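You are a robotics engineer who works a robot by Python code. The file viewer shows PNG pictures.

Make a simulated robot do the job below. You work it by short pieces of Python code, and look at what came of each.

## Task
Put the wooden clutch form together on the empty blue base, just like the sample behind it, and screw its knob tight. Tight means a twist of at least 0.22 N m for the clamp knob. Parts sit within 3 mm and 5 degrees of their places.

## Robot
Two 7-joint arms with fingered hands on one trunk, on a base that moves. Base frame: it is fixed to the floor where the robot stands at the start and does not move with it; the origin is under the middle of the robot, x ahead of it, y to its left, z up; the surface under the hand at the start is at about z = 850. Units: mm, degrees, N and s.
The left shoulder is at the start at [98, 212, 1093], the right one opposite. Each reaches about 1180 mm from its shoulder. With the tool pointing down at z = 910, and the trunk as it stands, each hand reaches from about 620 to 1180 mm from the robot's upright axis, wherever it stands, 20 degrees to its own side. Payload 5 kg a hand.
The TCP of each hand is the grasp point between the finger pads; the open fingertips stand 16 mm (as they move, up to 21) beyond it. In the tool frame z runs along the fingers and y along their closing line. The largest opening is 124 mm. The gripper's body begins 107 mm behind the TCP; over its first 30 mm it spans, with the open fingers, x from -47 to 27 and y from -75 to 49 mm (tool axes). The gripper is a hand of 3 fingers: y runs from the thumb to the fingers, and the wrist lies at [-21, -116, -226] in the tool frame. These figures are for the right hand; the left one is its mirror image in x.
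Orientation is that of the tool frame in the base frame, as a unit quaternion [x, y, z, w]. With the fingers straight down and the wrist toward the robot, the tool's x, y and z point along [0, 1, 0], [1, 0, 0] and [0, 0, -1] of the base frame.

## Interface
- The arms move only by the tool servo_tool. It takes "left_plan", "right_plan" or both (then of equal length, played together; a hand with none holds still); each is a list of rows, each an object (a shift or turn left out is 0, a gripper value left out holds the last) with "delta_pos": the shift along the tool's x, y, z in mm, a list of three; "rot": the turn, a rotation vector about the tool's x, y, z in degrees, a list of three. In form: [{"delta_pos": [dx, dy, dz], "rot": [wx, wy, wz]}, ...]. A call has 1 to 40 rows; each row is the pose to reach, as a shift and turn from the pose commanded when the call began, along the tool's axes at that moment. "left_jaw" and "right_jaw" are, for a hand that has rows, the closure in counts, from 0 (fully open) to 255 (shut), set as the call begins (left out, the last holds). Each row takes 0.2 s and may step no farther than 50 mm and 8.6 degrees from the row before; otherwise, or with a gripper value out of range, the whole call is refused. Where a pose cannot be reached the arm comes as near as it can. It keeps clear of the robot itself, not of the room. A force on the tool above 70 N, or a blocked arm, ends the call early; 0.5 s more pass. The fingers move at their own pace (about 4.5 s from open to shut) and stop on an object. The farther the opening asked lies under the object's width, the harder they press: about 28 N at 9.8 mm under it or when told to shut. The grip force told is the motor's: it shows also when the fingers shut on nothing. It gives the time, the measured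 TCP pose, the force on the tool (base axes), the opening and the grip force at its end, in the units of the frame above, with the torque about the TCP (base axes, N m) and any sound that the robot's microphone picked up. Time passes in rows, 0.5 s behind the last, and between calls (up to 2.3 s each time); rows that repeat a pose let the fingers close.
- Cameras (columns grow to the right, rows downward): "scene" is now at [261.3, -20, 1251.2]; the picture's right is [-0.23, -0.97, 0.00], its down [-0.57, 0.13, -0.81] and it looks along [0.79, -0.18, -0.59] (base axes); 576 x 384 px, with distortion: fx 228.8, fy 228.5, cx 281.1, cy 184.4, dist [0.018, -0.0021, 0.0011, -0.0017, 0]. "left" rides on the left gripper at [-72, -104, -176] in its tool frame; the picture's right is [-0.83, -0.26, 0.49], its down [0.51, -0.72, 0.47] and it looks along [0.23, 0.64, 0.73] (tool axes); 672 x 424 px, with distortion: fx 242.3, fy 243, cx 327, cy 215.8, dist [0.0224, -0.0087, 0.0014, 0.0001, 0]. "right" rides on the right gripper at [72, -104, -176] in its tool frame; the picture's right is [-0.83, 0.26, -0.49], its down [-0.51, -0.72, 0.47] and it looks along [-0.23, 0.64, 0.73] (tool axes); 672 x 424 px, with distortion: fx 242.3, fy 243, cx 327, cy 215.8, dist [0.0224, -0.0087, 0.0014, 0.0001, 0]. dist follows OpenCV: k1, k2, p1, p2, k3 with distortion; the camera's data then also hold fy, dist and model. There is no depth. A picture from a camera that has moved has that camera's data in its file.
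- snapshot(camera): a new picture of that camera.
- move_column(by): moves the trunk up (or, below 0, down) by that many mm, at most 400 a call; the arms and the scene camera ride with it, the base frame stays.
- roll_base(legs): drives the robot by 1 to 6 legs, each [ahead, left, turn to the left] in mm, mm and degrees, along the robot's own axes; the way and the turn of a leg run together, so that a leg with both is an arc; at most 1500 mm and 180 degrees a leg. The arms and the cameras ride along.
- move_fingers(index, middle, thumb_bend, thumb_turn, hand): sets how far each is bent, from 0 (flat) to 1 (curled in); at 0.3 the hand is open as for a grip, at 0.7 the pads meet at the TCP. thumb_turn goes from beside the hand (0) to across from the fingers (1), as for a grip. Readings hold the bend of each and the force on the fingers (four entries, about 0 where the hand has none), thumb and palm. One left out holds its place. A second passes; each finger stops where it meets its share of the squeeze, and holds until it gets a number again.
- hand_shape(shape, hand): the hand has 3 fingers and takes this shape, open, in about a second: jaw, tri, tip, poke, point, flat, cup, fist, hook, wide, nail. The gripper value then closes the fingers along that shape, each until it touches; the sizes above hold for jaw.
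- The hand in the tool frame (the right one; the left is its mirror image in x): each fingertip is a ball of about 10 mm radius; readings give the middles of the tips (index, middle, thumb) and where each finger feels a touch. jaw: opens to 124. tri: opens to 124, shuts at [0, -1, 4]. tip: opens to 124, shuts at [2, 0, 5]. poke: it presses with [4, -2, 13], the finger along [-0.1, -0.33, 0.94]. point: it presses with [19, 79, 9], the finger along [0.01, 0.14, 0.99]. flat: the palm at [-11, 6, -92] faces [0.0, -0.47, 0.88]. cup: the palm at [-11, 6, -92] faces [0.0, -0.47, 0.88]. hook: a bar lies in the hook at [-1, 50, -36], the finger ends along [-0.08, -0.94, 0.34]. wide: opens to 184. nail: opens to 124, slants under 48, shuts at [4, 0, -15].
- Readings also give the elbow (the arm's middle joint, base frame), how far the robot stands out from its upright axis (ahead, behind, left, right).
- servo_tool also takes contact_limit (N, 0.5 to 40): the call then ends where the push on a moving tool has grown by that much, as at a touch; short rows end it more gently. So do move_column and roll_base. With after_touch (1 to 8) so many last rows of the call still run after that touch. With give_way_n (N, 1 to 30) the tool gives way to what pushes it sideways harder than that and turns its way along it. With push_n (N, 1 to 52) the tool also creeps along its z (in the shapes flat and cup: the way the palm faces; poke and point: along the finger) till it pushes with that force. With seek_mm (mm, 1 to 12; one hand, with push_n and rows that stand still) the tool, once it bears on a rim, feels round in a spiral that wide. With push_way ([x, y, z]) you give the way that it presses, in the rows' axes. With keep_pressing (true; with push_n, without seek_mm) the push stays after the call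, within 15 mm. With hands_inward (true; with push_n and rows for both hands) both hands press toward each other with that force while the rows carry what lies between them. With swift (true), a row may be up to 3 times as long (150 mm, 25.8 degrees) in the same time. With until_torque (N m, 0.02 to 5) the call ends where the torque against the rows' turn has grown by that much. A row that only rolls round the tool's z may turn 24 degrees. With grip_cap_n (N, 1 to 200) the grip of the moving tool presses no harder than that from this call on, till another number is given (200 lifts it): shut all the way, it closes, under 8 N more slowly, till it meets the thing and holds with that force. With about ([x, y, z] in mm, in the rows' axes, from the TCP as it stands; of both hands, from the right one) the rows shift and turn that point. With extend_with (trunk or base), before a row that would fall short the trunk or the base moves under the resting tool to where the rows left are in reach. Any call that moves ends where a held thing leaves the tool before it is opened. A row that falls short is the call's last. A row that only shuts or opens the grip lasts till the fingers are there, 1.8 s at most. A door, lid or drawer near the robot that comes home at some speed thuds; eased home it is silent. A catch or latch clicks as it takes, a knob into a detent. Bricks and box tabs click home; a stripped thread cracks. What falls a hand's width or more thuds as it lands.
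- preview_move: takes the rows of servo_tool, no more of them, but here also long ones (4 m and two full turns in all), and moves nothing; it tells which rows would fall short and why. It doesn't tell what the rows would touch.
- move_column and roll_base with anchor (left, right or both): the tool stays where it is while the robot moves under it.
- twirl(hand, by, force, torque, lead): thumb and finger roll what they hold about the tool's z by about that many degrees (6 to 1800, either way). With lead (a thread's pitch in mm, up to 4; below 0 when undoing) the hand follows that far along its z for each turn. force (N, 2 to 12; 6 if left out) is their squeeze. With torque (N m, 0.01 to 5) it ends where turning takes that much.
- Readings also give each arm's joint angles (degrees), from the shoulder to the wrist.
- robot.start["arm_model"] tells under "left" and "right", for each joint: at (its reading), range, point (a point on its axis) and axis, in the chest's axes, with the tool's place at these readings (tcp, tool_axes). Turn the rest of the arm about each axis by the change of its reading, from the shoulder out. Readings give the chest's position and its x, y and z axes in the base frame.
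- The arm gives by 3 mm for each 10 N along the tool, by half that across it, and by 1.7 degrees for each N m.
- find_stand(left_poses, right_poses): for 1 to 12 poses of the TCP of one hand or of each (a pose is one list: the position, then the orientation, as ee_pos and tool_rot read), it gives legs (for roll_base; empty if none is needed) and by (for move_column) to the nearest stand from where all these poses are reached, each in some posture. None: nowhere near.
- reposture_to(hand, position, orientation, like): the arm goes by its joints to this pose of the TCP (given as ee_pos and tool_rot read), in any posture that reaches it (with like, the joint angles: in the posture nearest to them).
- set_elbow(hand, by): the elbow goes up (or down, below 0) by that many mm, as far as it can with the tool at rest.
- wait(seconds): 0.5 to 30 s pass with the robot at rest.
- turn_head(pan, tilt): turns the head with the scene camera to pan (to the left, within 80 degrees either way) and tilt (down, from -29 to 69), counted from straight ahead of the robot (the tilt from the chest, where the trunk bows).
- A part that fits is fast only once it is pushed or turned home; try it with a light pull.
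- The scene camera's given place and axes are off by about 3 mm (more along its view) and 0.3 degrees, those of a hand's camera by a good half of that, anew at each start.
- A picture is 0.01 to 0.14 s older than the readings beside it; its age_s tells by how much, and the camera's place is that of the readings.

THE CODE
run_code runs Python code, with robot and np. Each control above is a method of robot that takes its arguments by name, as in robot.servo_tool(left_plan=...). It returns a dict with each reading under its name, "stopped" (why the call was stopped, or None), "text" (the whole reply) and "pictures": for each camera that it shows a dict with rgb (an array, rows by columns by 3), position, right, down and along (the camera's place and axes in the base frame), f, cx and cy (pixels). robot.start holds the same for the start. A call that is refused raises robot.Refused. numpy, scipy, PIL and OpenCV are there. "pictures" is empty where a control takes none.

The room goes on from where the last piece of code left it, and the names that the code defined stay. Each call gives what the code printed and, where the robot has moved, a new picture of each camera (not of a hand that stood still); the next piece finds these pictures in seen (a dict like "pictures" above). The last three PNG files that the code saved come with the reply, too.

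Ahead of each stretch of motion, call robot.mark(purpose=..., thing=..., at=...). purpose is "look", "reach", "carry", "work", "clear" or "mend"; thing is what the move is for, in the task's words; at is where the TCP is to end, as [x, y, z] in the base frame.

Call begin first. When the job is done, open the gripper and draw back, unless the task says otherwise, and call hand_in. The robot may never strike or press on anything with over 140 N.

Request:
begin()

```text
The code runs in /workdir/runs/start0.
time: 0.0
left_ee_pos: [802.4, 252.1, 1080.0]
left_tool_rot: [0.708, 0.707, 0.0, 0.0]
left_wrist_force: [0.9, 0.4, -0.3]
left_wrist_torque: [-0.04, -0.01, 0.02]
left_grip_width: 123.7
left_gripper_force: 0.0
left_shape: jaw
left_bend: [0.3, 0.3, 0.3, 0.97]
left_finger forces: [0.0, 0.0, 0.0, 0.0, 0.0, 0.1]
left_fingertips: [[-9.6, 70.8, 4.3], [15.9, 71.6, 5.2], [-0.5, -71.9, 2.1]]
left_joint angles: [103.0, 34.7, -26.4, 103.1, 46.1, -112.7, 31.7]
left_elbow: [481.8, 470.1, 965.5]
right_ee_pos: [573.9, -388.2, 1099.5]
right_tool_rot: [0.707, 0.707, 0.0, 0.0]
right_wrist_force: [0.3, 0.0, -0.4]
right_wrist_torque: [0.01, 0.02, 0.01]
right_grip_width: 123.5
right_gripper_force: 0.0
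right_shape: jaw
right_bend: [0.3, 0.3, 0.3, 0.97]
right_finger forces: [0.0, 0.0, 0.0, 0.0, 0.0, 0.0]
right_fingertips: [[10.1, 70.9, 3.4], [-16.2, 72.0, 4.6], [-0.7, -73.0, 2.8]]
right_joint angles: [43.3, 105.1, 18.1, 127.3, -86.8, 72.4, -137.0]
right_elbow: [113.1, -672.3, 1234.6]
trunk travel left (down, up): [-281.0, 282.0]
robot x, y, heading: [-0.7, -0.2, 0.2]
stands out: [898.0, 296.0, 566.0, 763.0]
chest position: [80.5, -0.9, 1104.0]
chest axes: [[0.8105, 0.0, -0.5857], [0.0, 1.0, 0.0], [0.5857, 0.0, 0.8105]]
head pan, tilt: [-13.2, 36.0]
at 0 s; pictures: scene, right, left
```

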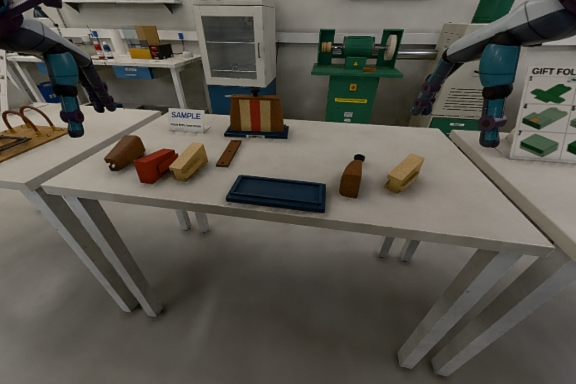

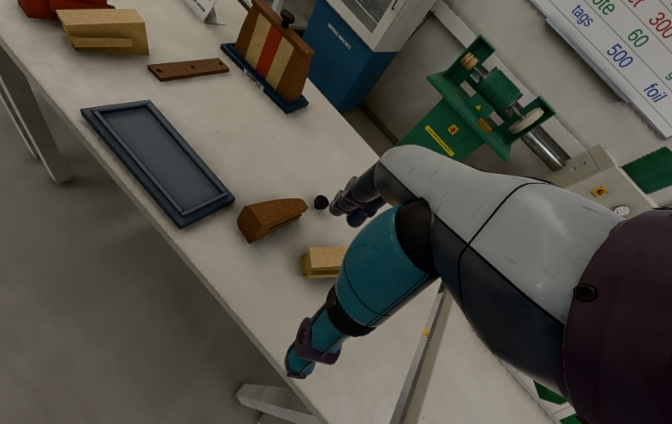

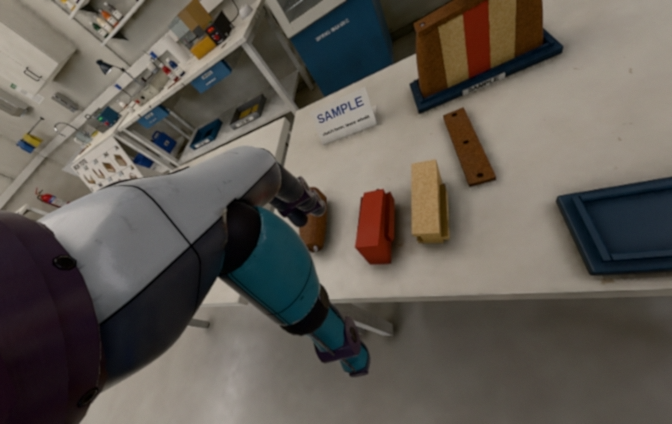

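```python
import cv2, json
from PIL import Image
print(robot.start.keys())
P=robot.start['pictures']
for k,v in P.items():
    print(k,{a:(b if a!='rgb' else b.shape) for a,b in v.items()})
def crop(pic,box,s,name):
    im=Image.fromarray(np.asarray(pic['rgb']).astype(np.uint8)).crop(box)
    im=im.resize((int(im.width*s),int(im.height*s)),Image.BICUBIC); im.save(name)
crop(P['scene'],(90,70,330,230),6,'a.png')
crop(P['right'],(0,0,380,300),4,'b.png')
crop(P['left'],(280,0,672,300),4,'c.png')
print(robot.start['arm_model'])
print([m for m in dir(robot) if not m.startswith('_')])
```

```text
dict_keys(['stopped', 'text', 'time', 'left_ee_pos', 'left_tool_rot', 'left_wrist_force', 'left_wrist_torque', 'left_grip_width', 'left_gripper_force', 'left_shape', 'left_bend', 'left_finger forces', 'left_fingertips', 'left_joint angles', 'left_elbow', 'right_ee_pos', 'right_tool_rot', 'right_wrist_force', 'right_wrist_torque', 'right_grip_width', 'right_gripper_force', 'right_shape', 'right_bend', 'right_finger forces', 'right_fingertips', 'right_joint angles', 'right_elbow', 'trunk travel left (down, up)', 'robot x, y, heading', 'stands out', 'chest position', 'chest axes', 'head pan, tilt', 'pictures', 'arm_model'])
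scene {'position': array([ 261.3,  -20. , 1251.2]), 'right': array([-0.2282, -0.9736,  0.    ]), 'down': array([-0.5726,  0.1342, -0.8088]), 'along': array([ 0.7874, -0.1846, -0.5882]), 'f': 228.8, 'cx': 281.1, 'cy': 184.4, 'fy': 228.5, 'dist': array([ 0.018 , -0.0021,  0.0011, -0.0017,  0.    ]), 'model': 'radial', 'age_s': 0.024, 'rgb': (384, 576, 3)}
right {'position': array([ 470.6, -316. , 1275.7]), 'right': array([ 0.2615, -0.8303,  0.4921]), 'down': array([-0.7216, -0.5068, -0.4717]), 'along': array([ 0.6411, -0.2317, -0.7316]), 'f': 242.3, 'cx': 327.0, 'cy': 215.8, 'fy': 243.0, 'dist': array([ 0.0224, -0.0087,  0.0014,  0.0001,  0.    ]), 'model': 'radial', 'age_s': 0.045, 'rgb': (424, 672, 3)}
left {'position': array([ 698.8,  181.4, 1257.1]), 'right': array([-0.2618, -0.8303, -0.4921]), 'down': array([-0.7209,  0.5073, -0.4723]), 'along': array([ 0.6418,  0.231 , -0.7314]), 'f': 242.3, 'cx': 327.0, 'cy': 215.8, 'fy': 243.0, 'dist': array([ 0.0224, -0.0087,  0.0014,  0.0001,  0.    ]), 'model': 'radial', 'age_s': 0.024, 'rgb': (424, 672, 3)}
{'left': {'at': [103.05, 34.74, -26.42, 103.06, 46.11, -112.69, 31.72], 'range': [[-66.0, 170.0], [-23.0, 147.0], [-147.0, 147.0], [2.0, 144.0], [-164.0, 164.0], [-115.0, 115.0], [-172.0, 172.0]], 'point': [[20.0, 127.9, 0.0], [20.0, 211.7, 0.0], [134.9, 293.5, 26.6], [404.6, 471.2, 122.1], [413.6, 419.7, 258.2], [372.4, 274.0, 517.6], [424.9, 274.0, 501.3]], 'axis': [[0.0, -1.0, 0.0], [-0.2257, 0.0, 0.9742], [-0.8005, -0.5699, -0.1855], [0.5976, -0.7359, -0.3183], [0.1371, 0.485, -0.8637], [-0.155, -0.8507, -0.5023], [-0.9555, 0.0001, 0.2949]], 'slides': [False, False, False, False, False, False, False], 'tcp': [598.3, 252.7, 402.6], 'tool_axes': [[0.0, 1.0, 0.0], [0.8105, 0.0, 0.5857], [0.5857, -0.0001, -0.8105]]}, 'right':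 {'at': [43.29, 105.08, 18.13, 127.34, -86.76, 72.4, -136.99], 'range': [[-66.0, 170.0], [-23.0, 147.0], [-147.0, 147.0], [2.0, 144.0], [-164.0, 164.0], [-115.0, 115.0], [-172.0, 172.0]], 'point': [[20.0, -128.0, 0.0], [20.0, -211.7, 0.0], [-5.6, -350.3, 27.2], [-47.9, -670.8, 121.8], [27.4, -604.7, 227.8], [175.9, -409.5, 401.1], [228.4, -409.5, 384.9]], 'axis': [[0.0, -1.0, 0.0], [-0.7278, 0.0, -0.6857], [-0.1784, -0.9656, 0.1893], [-0.8558, 0.2472, 0.4545], [0.4943, 0.65, 0.5772], [-0.2008, 0.7314, -0.6517], [0.9557, -0.0001, -0.2945]], 'slides': [False, False, False, False, False, False, False], 'tcp': [401.8, -388.2, 286.2], 'tool_axes': [[0.0001, 1.0, 0.0002], [0.8103, -0.0002, 0.586], [0.586, 0.0001, -0.8103]]}}
['Refused', 'start']
at 0 s; pictures: a.png, b.png, c.png
```

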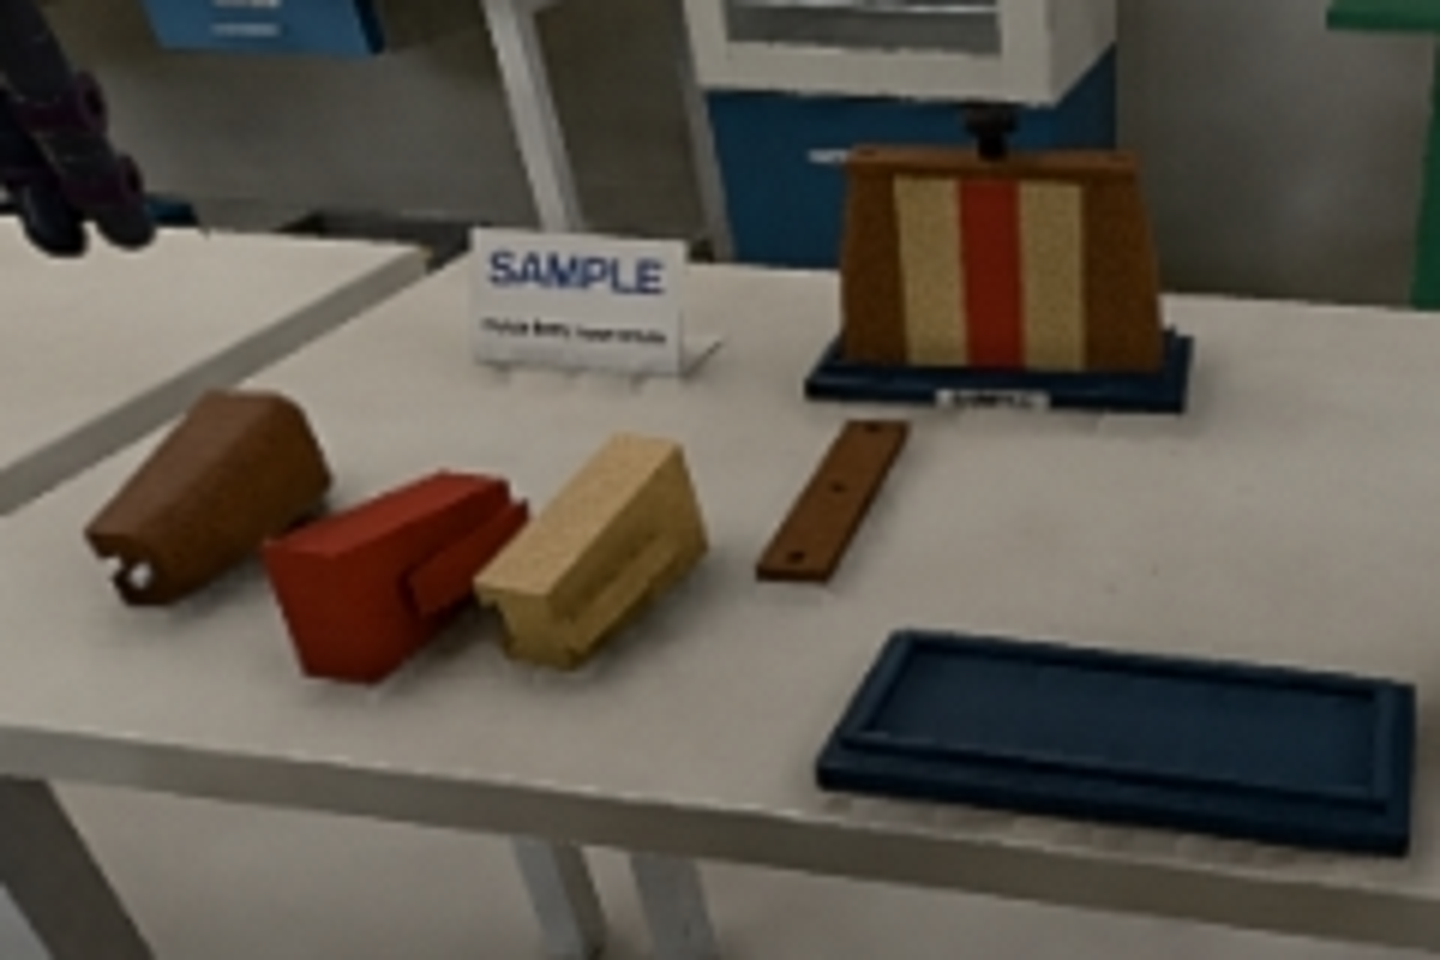

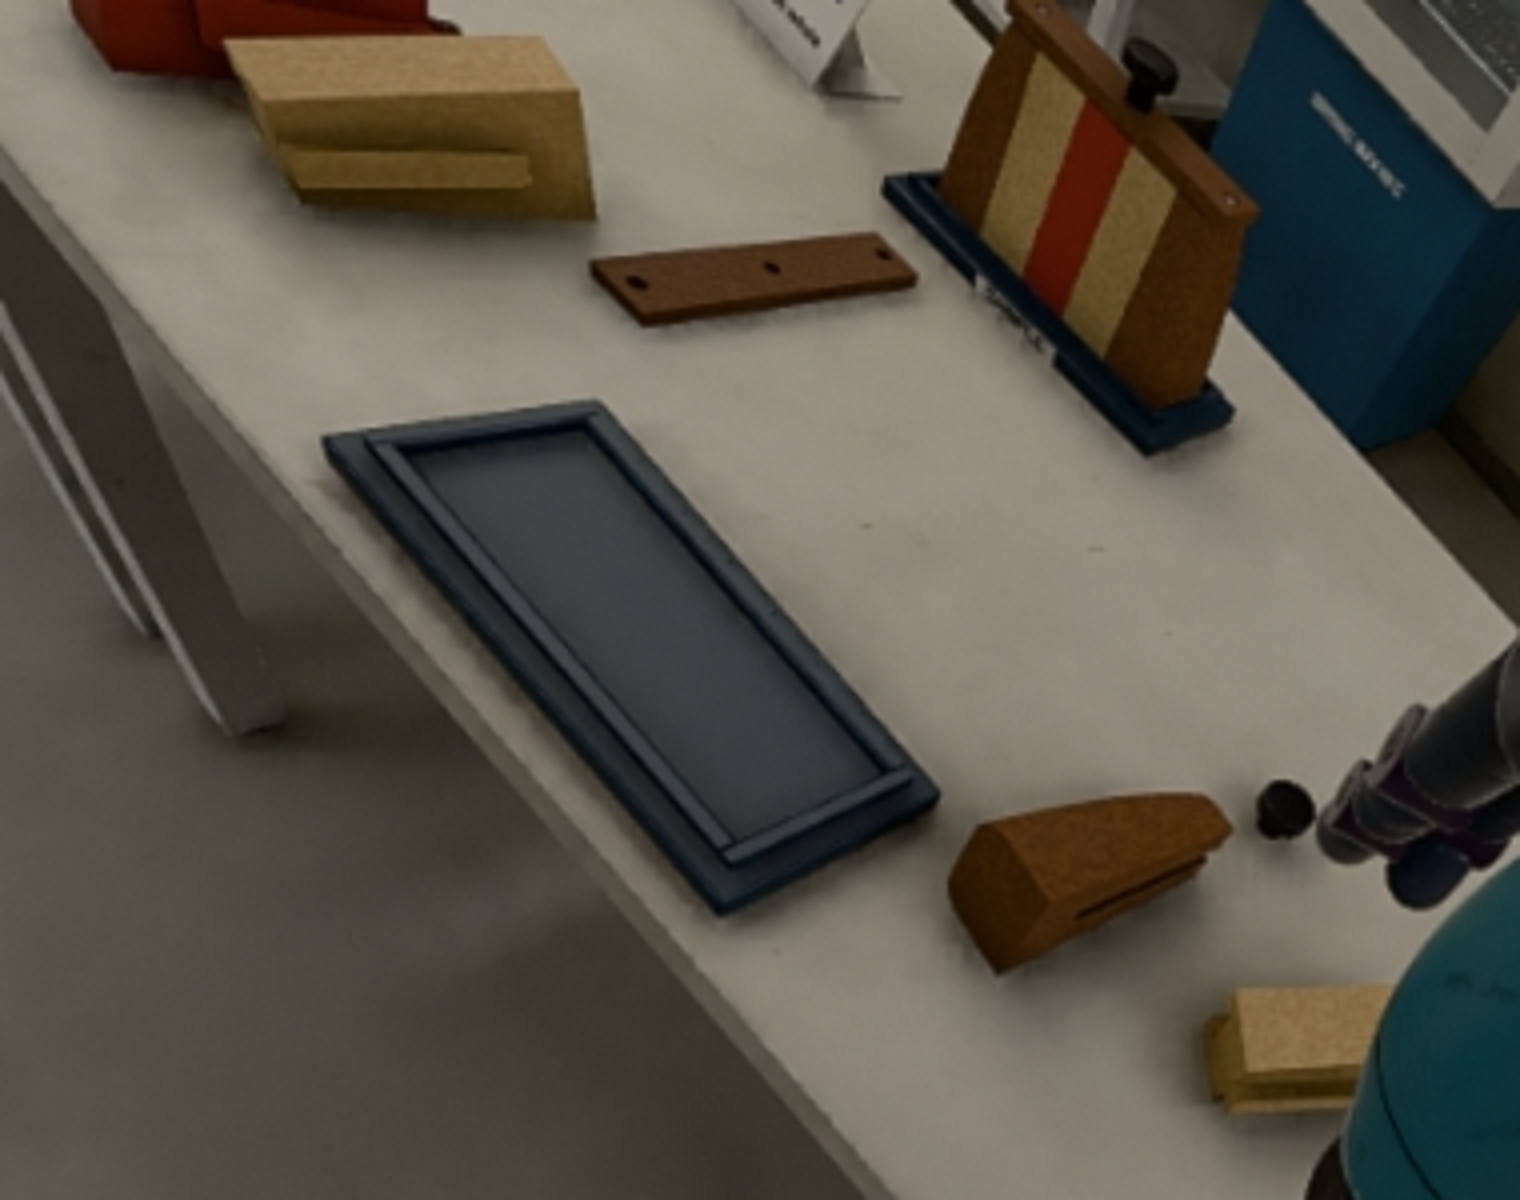

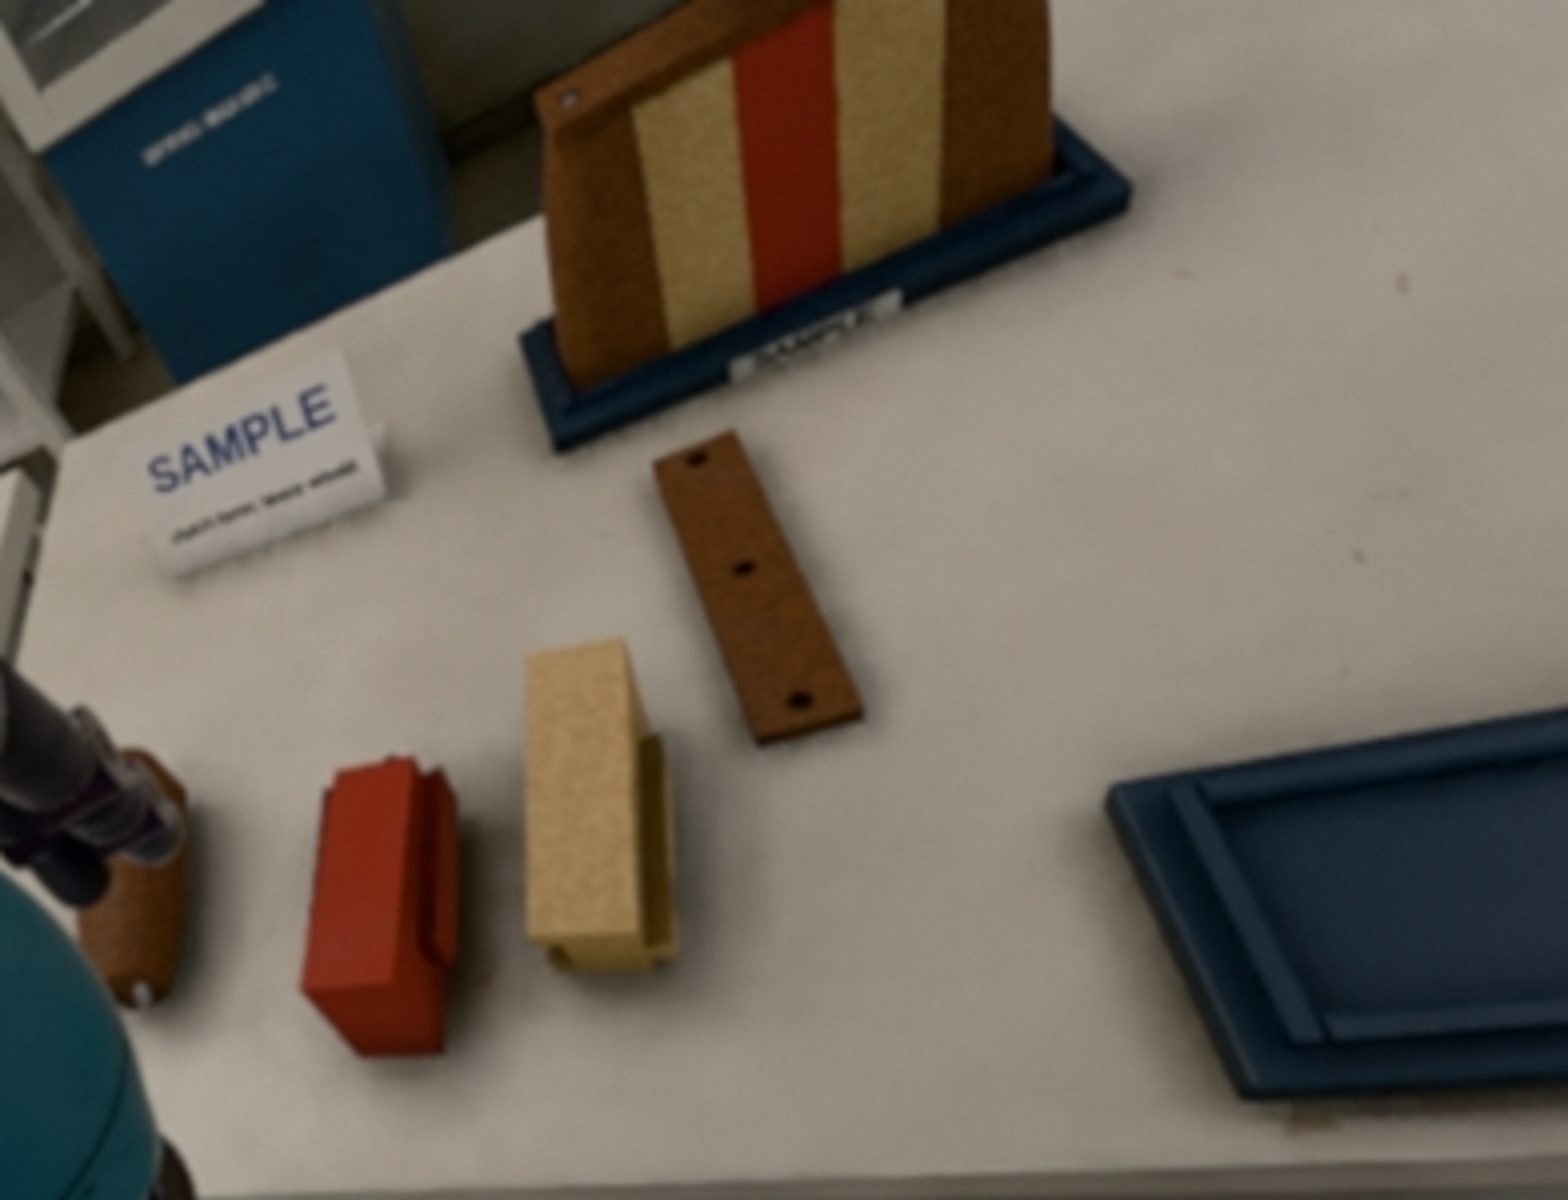

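```python
r=robot.snapshot(camera='scene')
print(r['text'][:600]); print(r['pictures'].keys())
def avg(cam,n=8):
    acc=None
    for i in range(n):
        p=robot.snapshot(camera=cam)['pictures'][cam]
        a=np.asarray(p['rgb']).astype(float)
        acc=a if acc is None else acc+a
    q=dict(p); q['rgb']=(acc/n); return q
a=np.asarray(r['pictures']['scene']['rgb']).astype(float); b=np.asarray(P['scene']['rgb']).astype(float)
print(np.abs(a-b).mean())
```

```text
taken
dict_keys(['scene'])
0.8021119671103395
at 0 s; pictures: none, as the robot has not moved
```

```python
S0=avg('scene');R0=avg('right');L0=avg('left')
def crop(pic,box,s,name=None,gamma=0.7,grid=True):
    a=np.asarray(pic['rgb']).astype(float)
    x0,y0,x1,y1=box
    a=a[y0:y1,x0:x1]
    a=cv2.resize(a,None,fx=s,fy=s,interpolation=cv2.INTER_CUBIC)
    a=(255*(np.clip(a,0,255)/255)**gamma).astype(np.uint8).copy()
    if grid:
        st=10 if (x1-x0)<250 else 20
        if (x1-x0)>450: st=50
        for x in range((x0//st+1)*st,x1,st):
            X=int((x-x0+0.5)*s); cv2.line(a,(X,0),(X,8),(255,255,0),1); cv2.putText(a,str(x),(X-12,20),0,0.4,(255,255,0),1)
        for y in range((y0//st+1)*st,y1,st):
            Y=int((y-y0+0.5)*s); cv2.line(a,(0,Y),(8,Y),(255,255,0),1); cv2.putText(a,str(y),(10,Y+4),0,0.4,(255,255,0),1)
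    if name: Image.fromarray(a).save(name)
    return a
crop(S0,(95,120,255,200),10,'a.png')
crop(S0,(320,140,440,210),12,'b.png')
crop(R0,(225,180,365,290),10,'c.png')
```

```text
at 0 s; pictures: a.png, b.png, c.png
```

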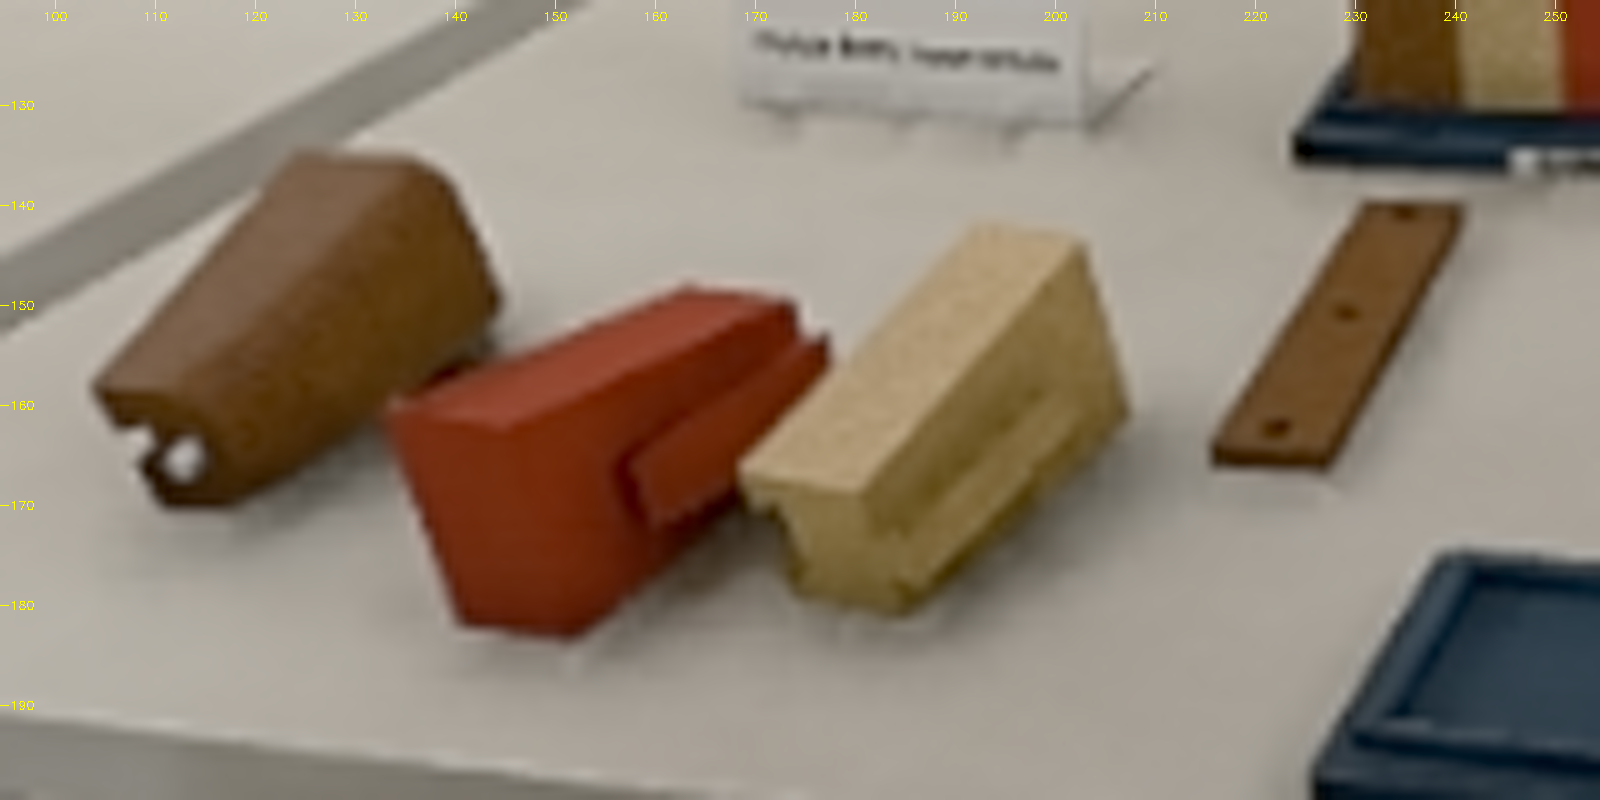

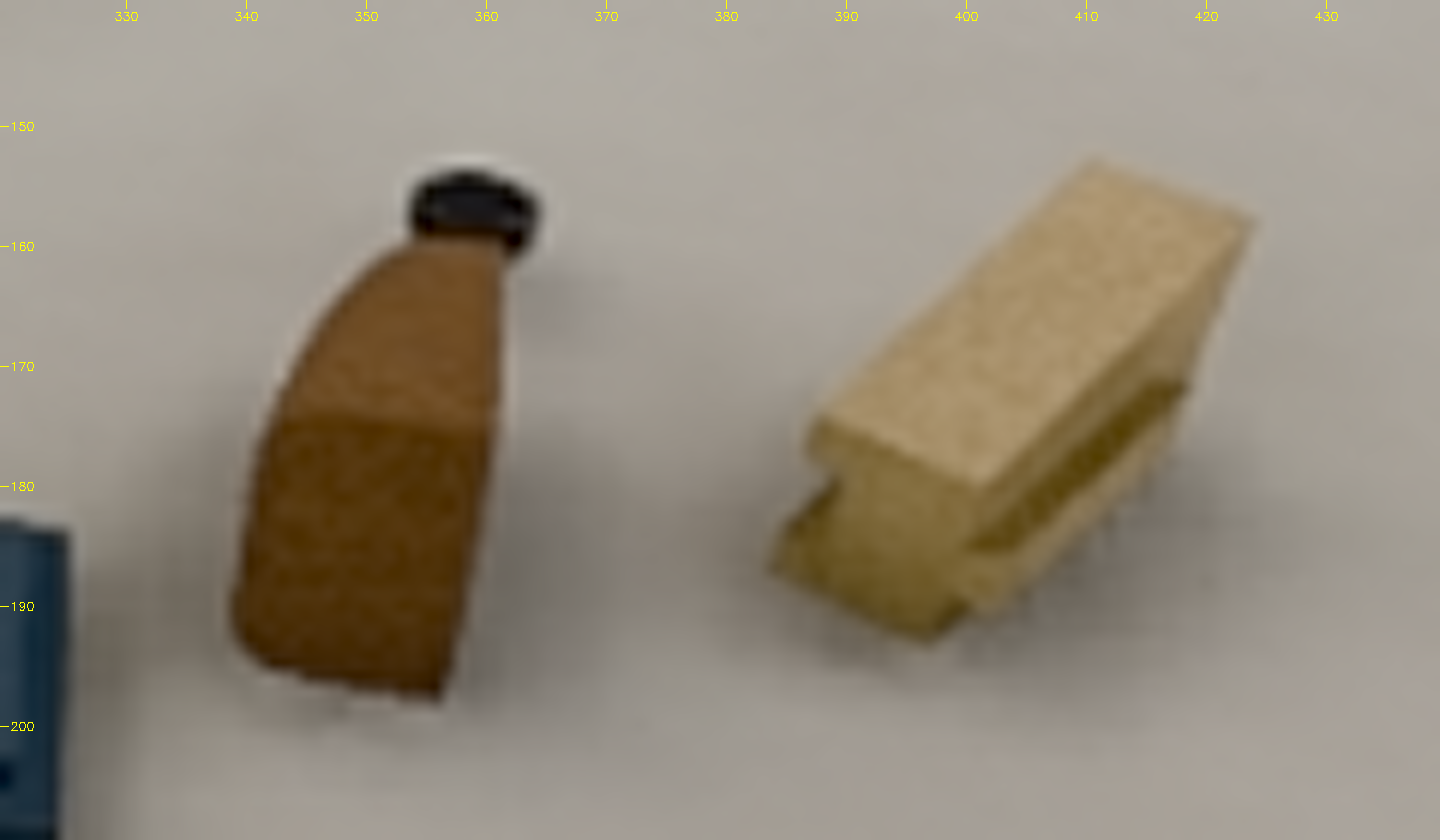

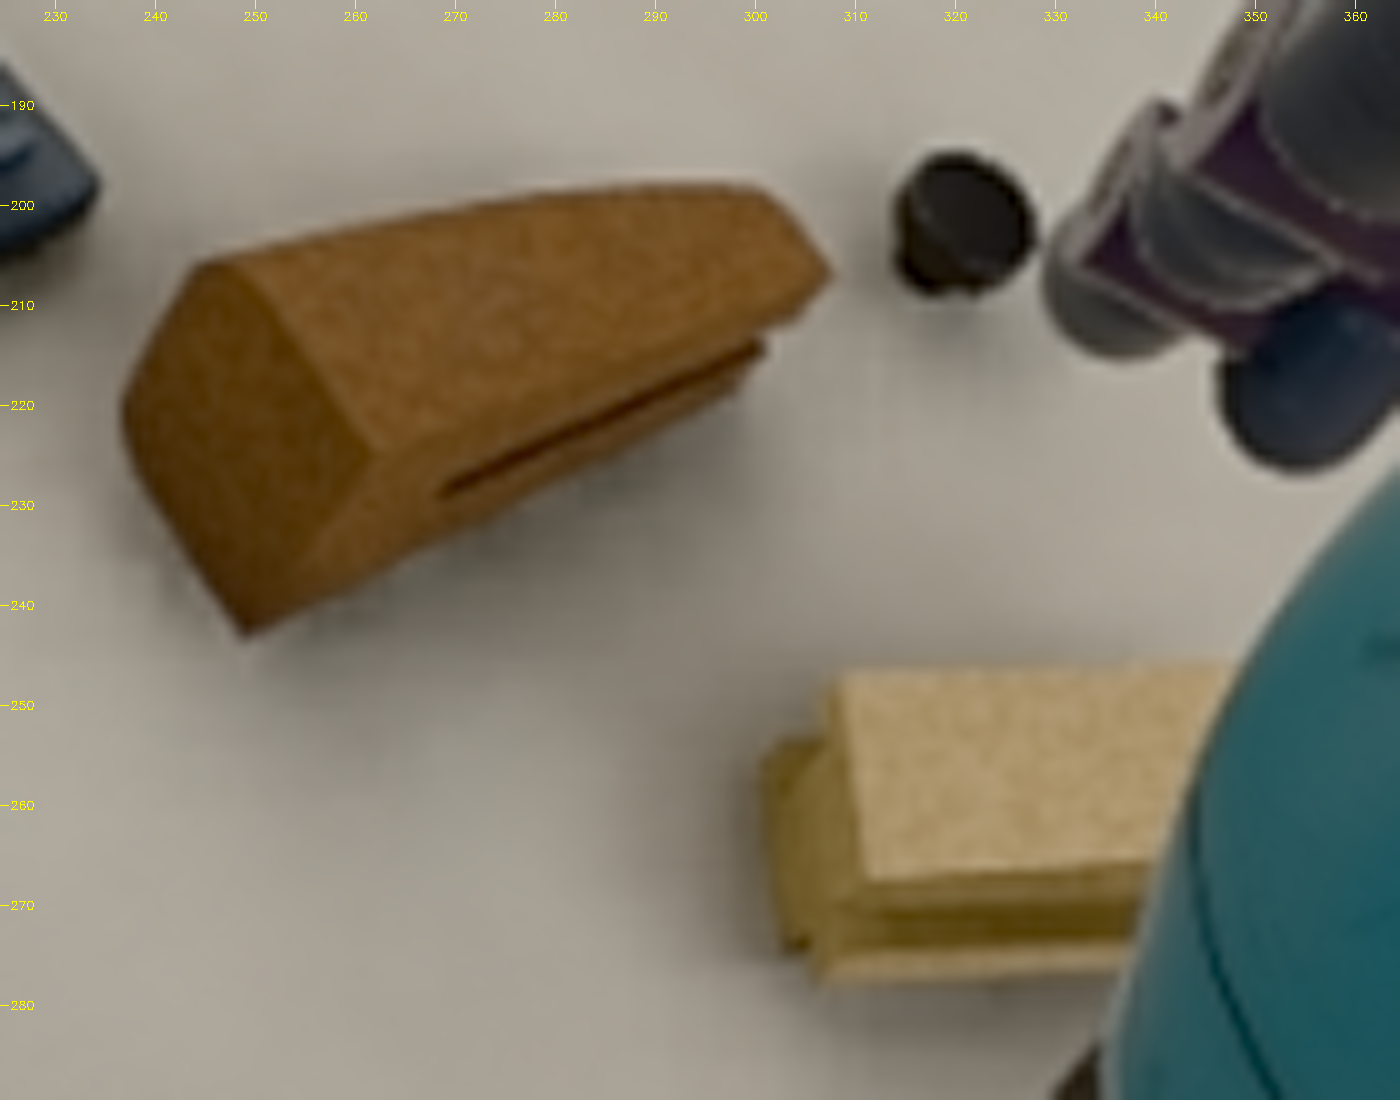

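```python
crop(R0,(210,0,330,120),10,'a.png')
crop(R0,(0,0,160,90),10,'b.png')
crop(L0,(290,150,470,280),8,'c.png')
```

```text
at 0 s; pictures: a.png, b.png, c.png
```

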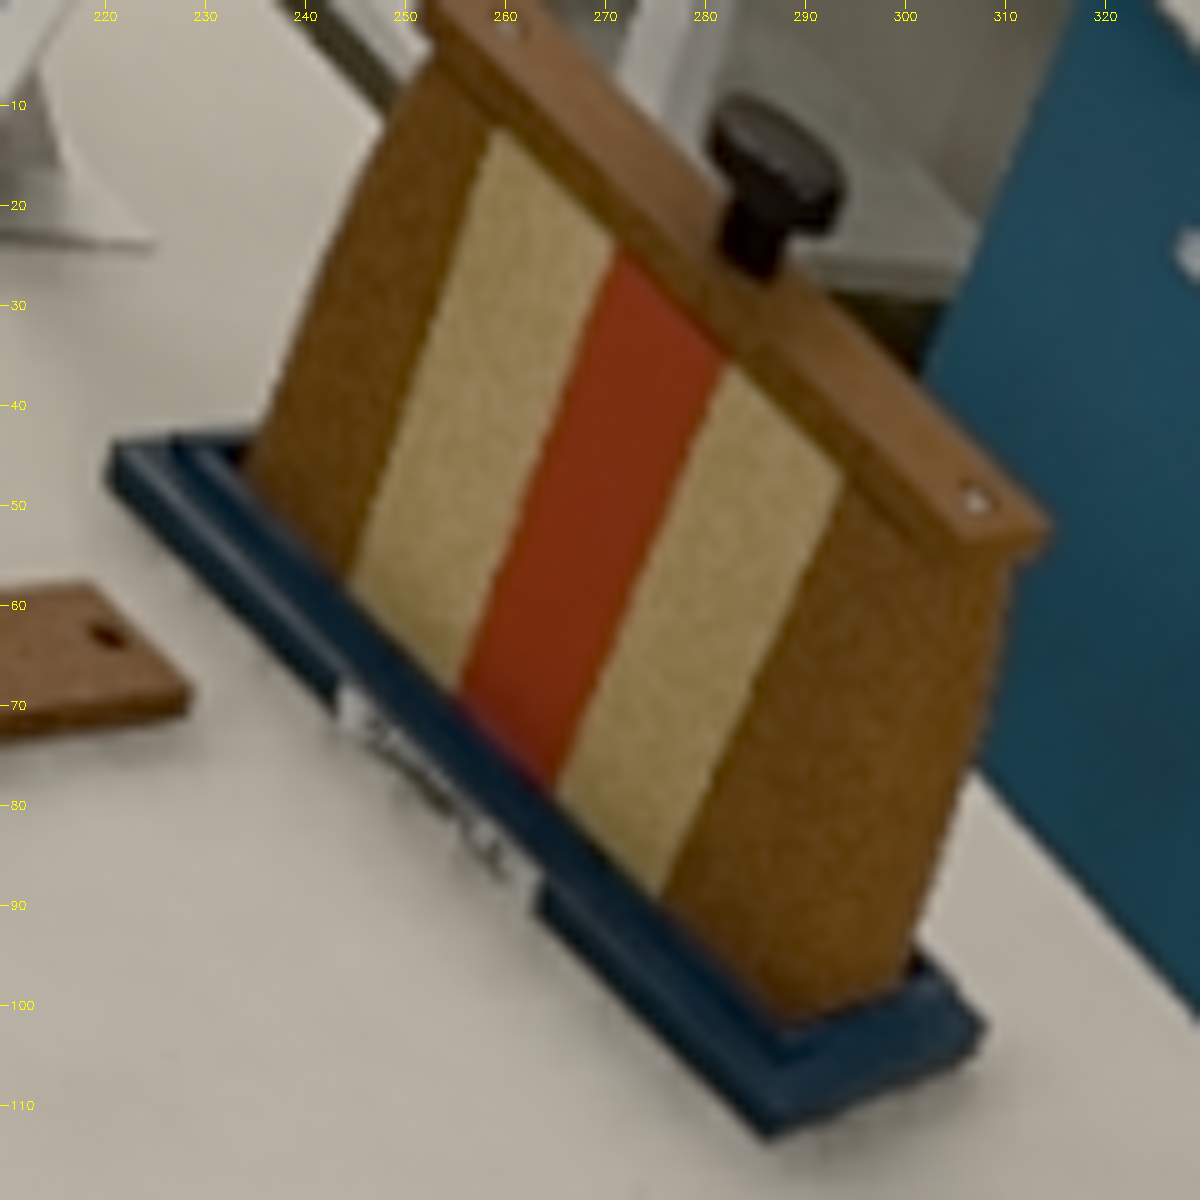

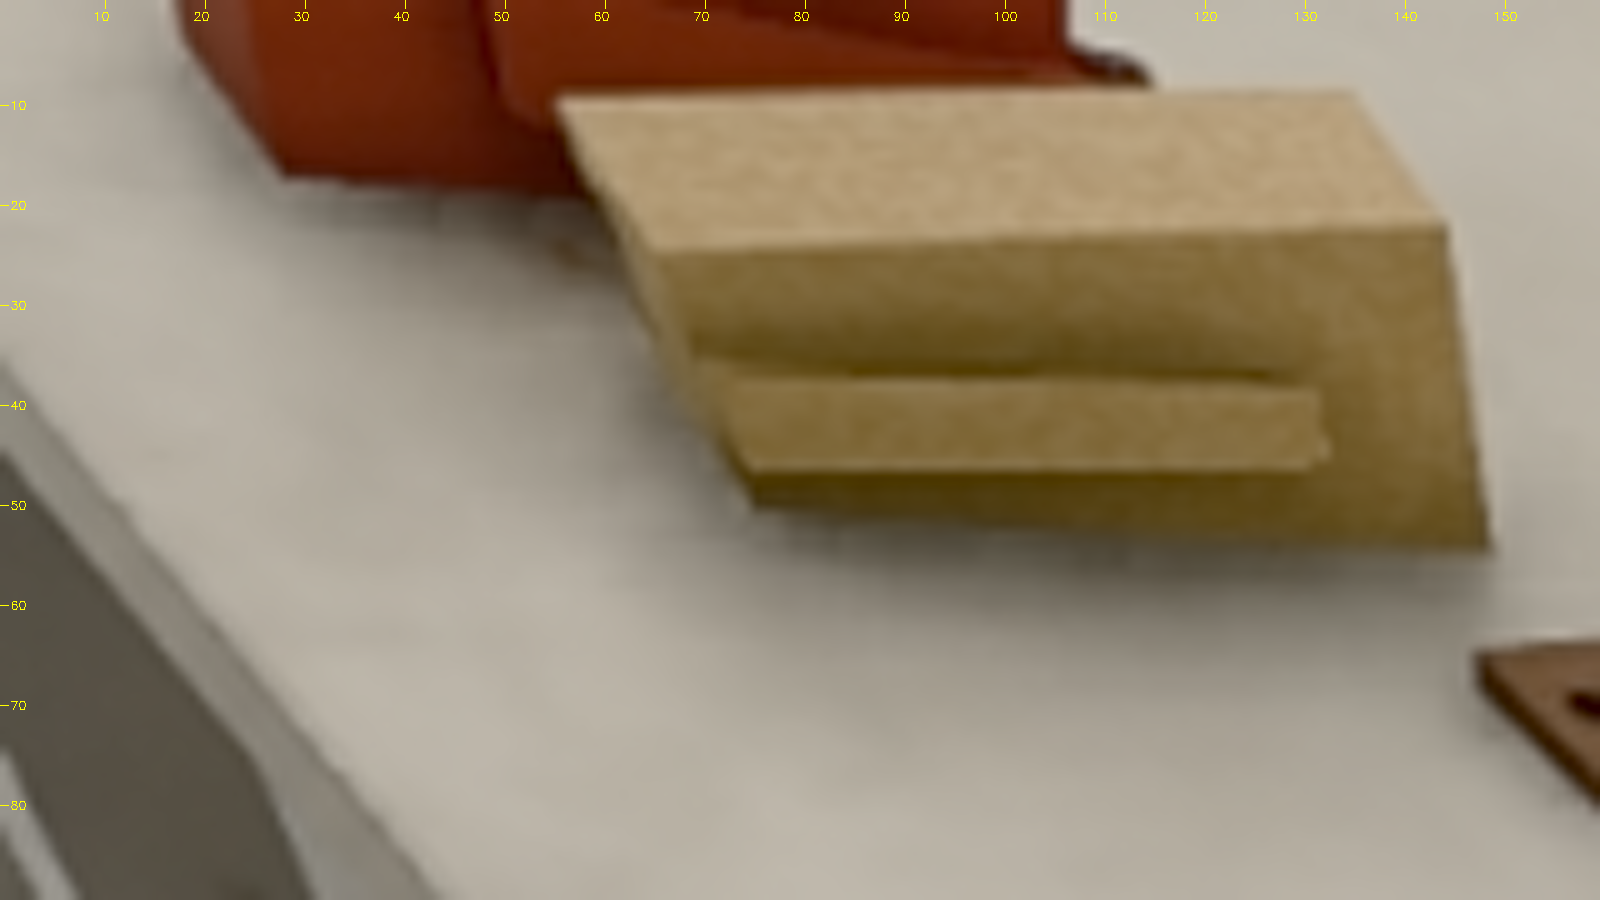

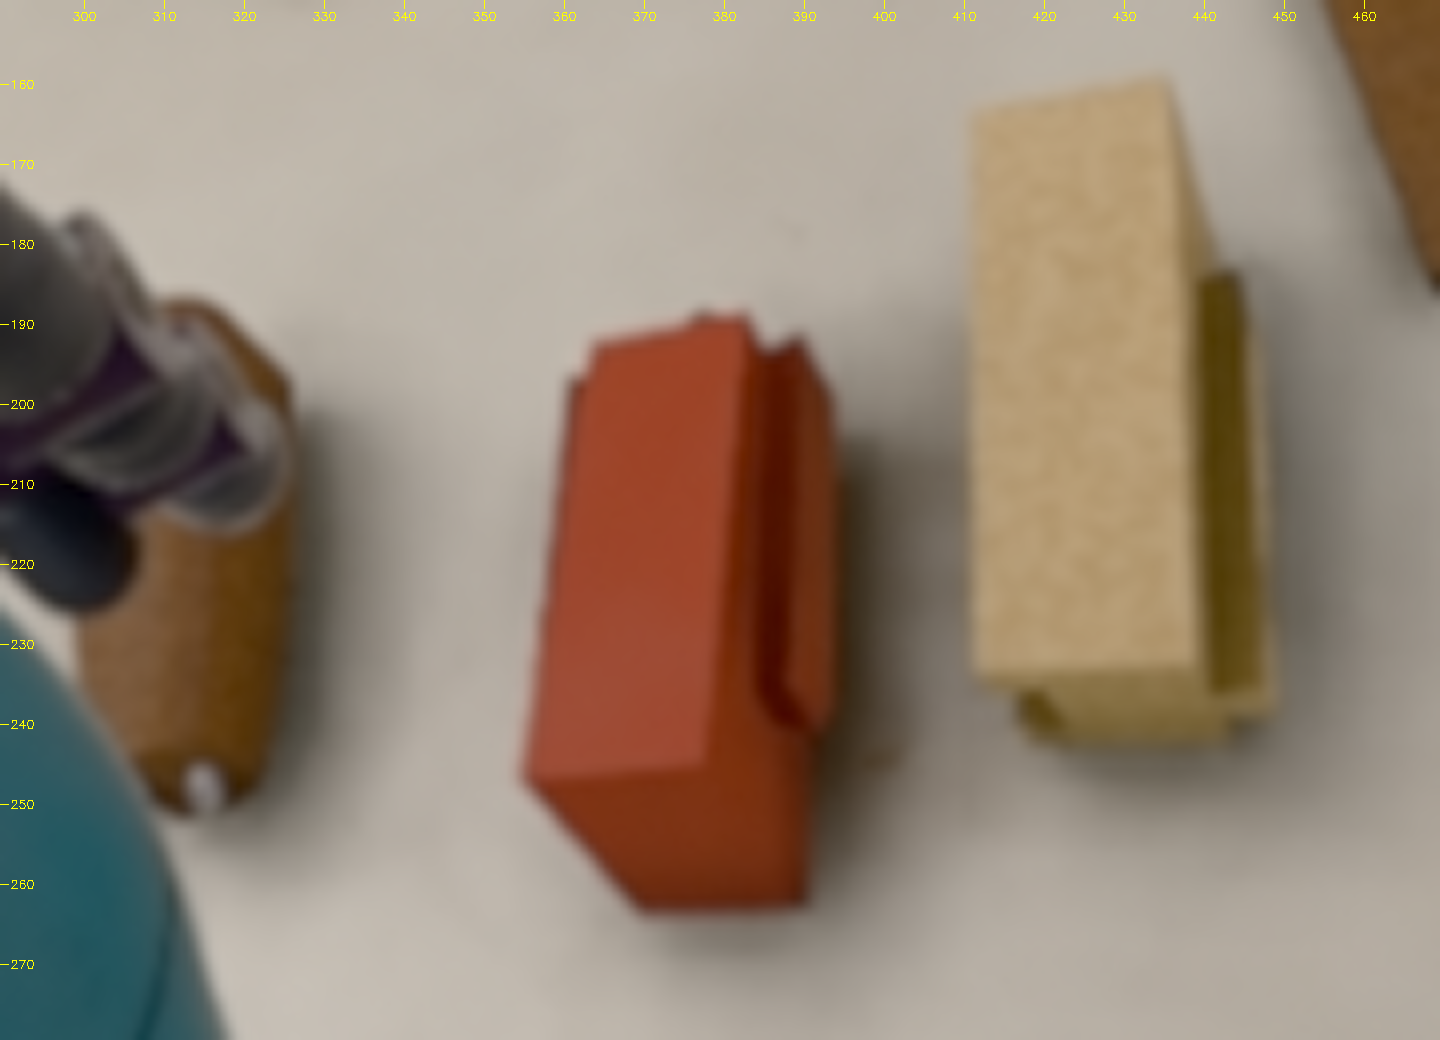

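```python
crop(S0,(210,75,310,175),12,'a.png')
crop(R0,(70,90,245,235),8,'b.png',gamma=0.5)
crop(L0,(400,0,672,290),5,'c.png',gamma=0.55)
```

```text
at 0 s; pictures: a.png, b.png, c.png
```

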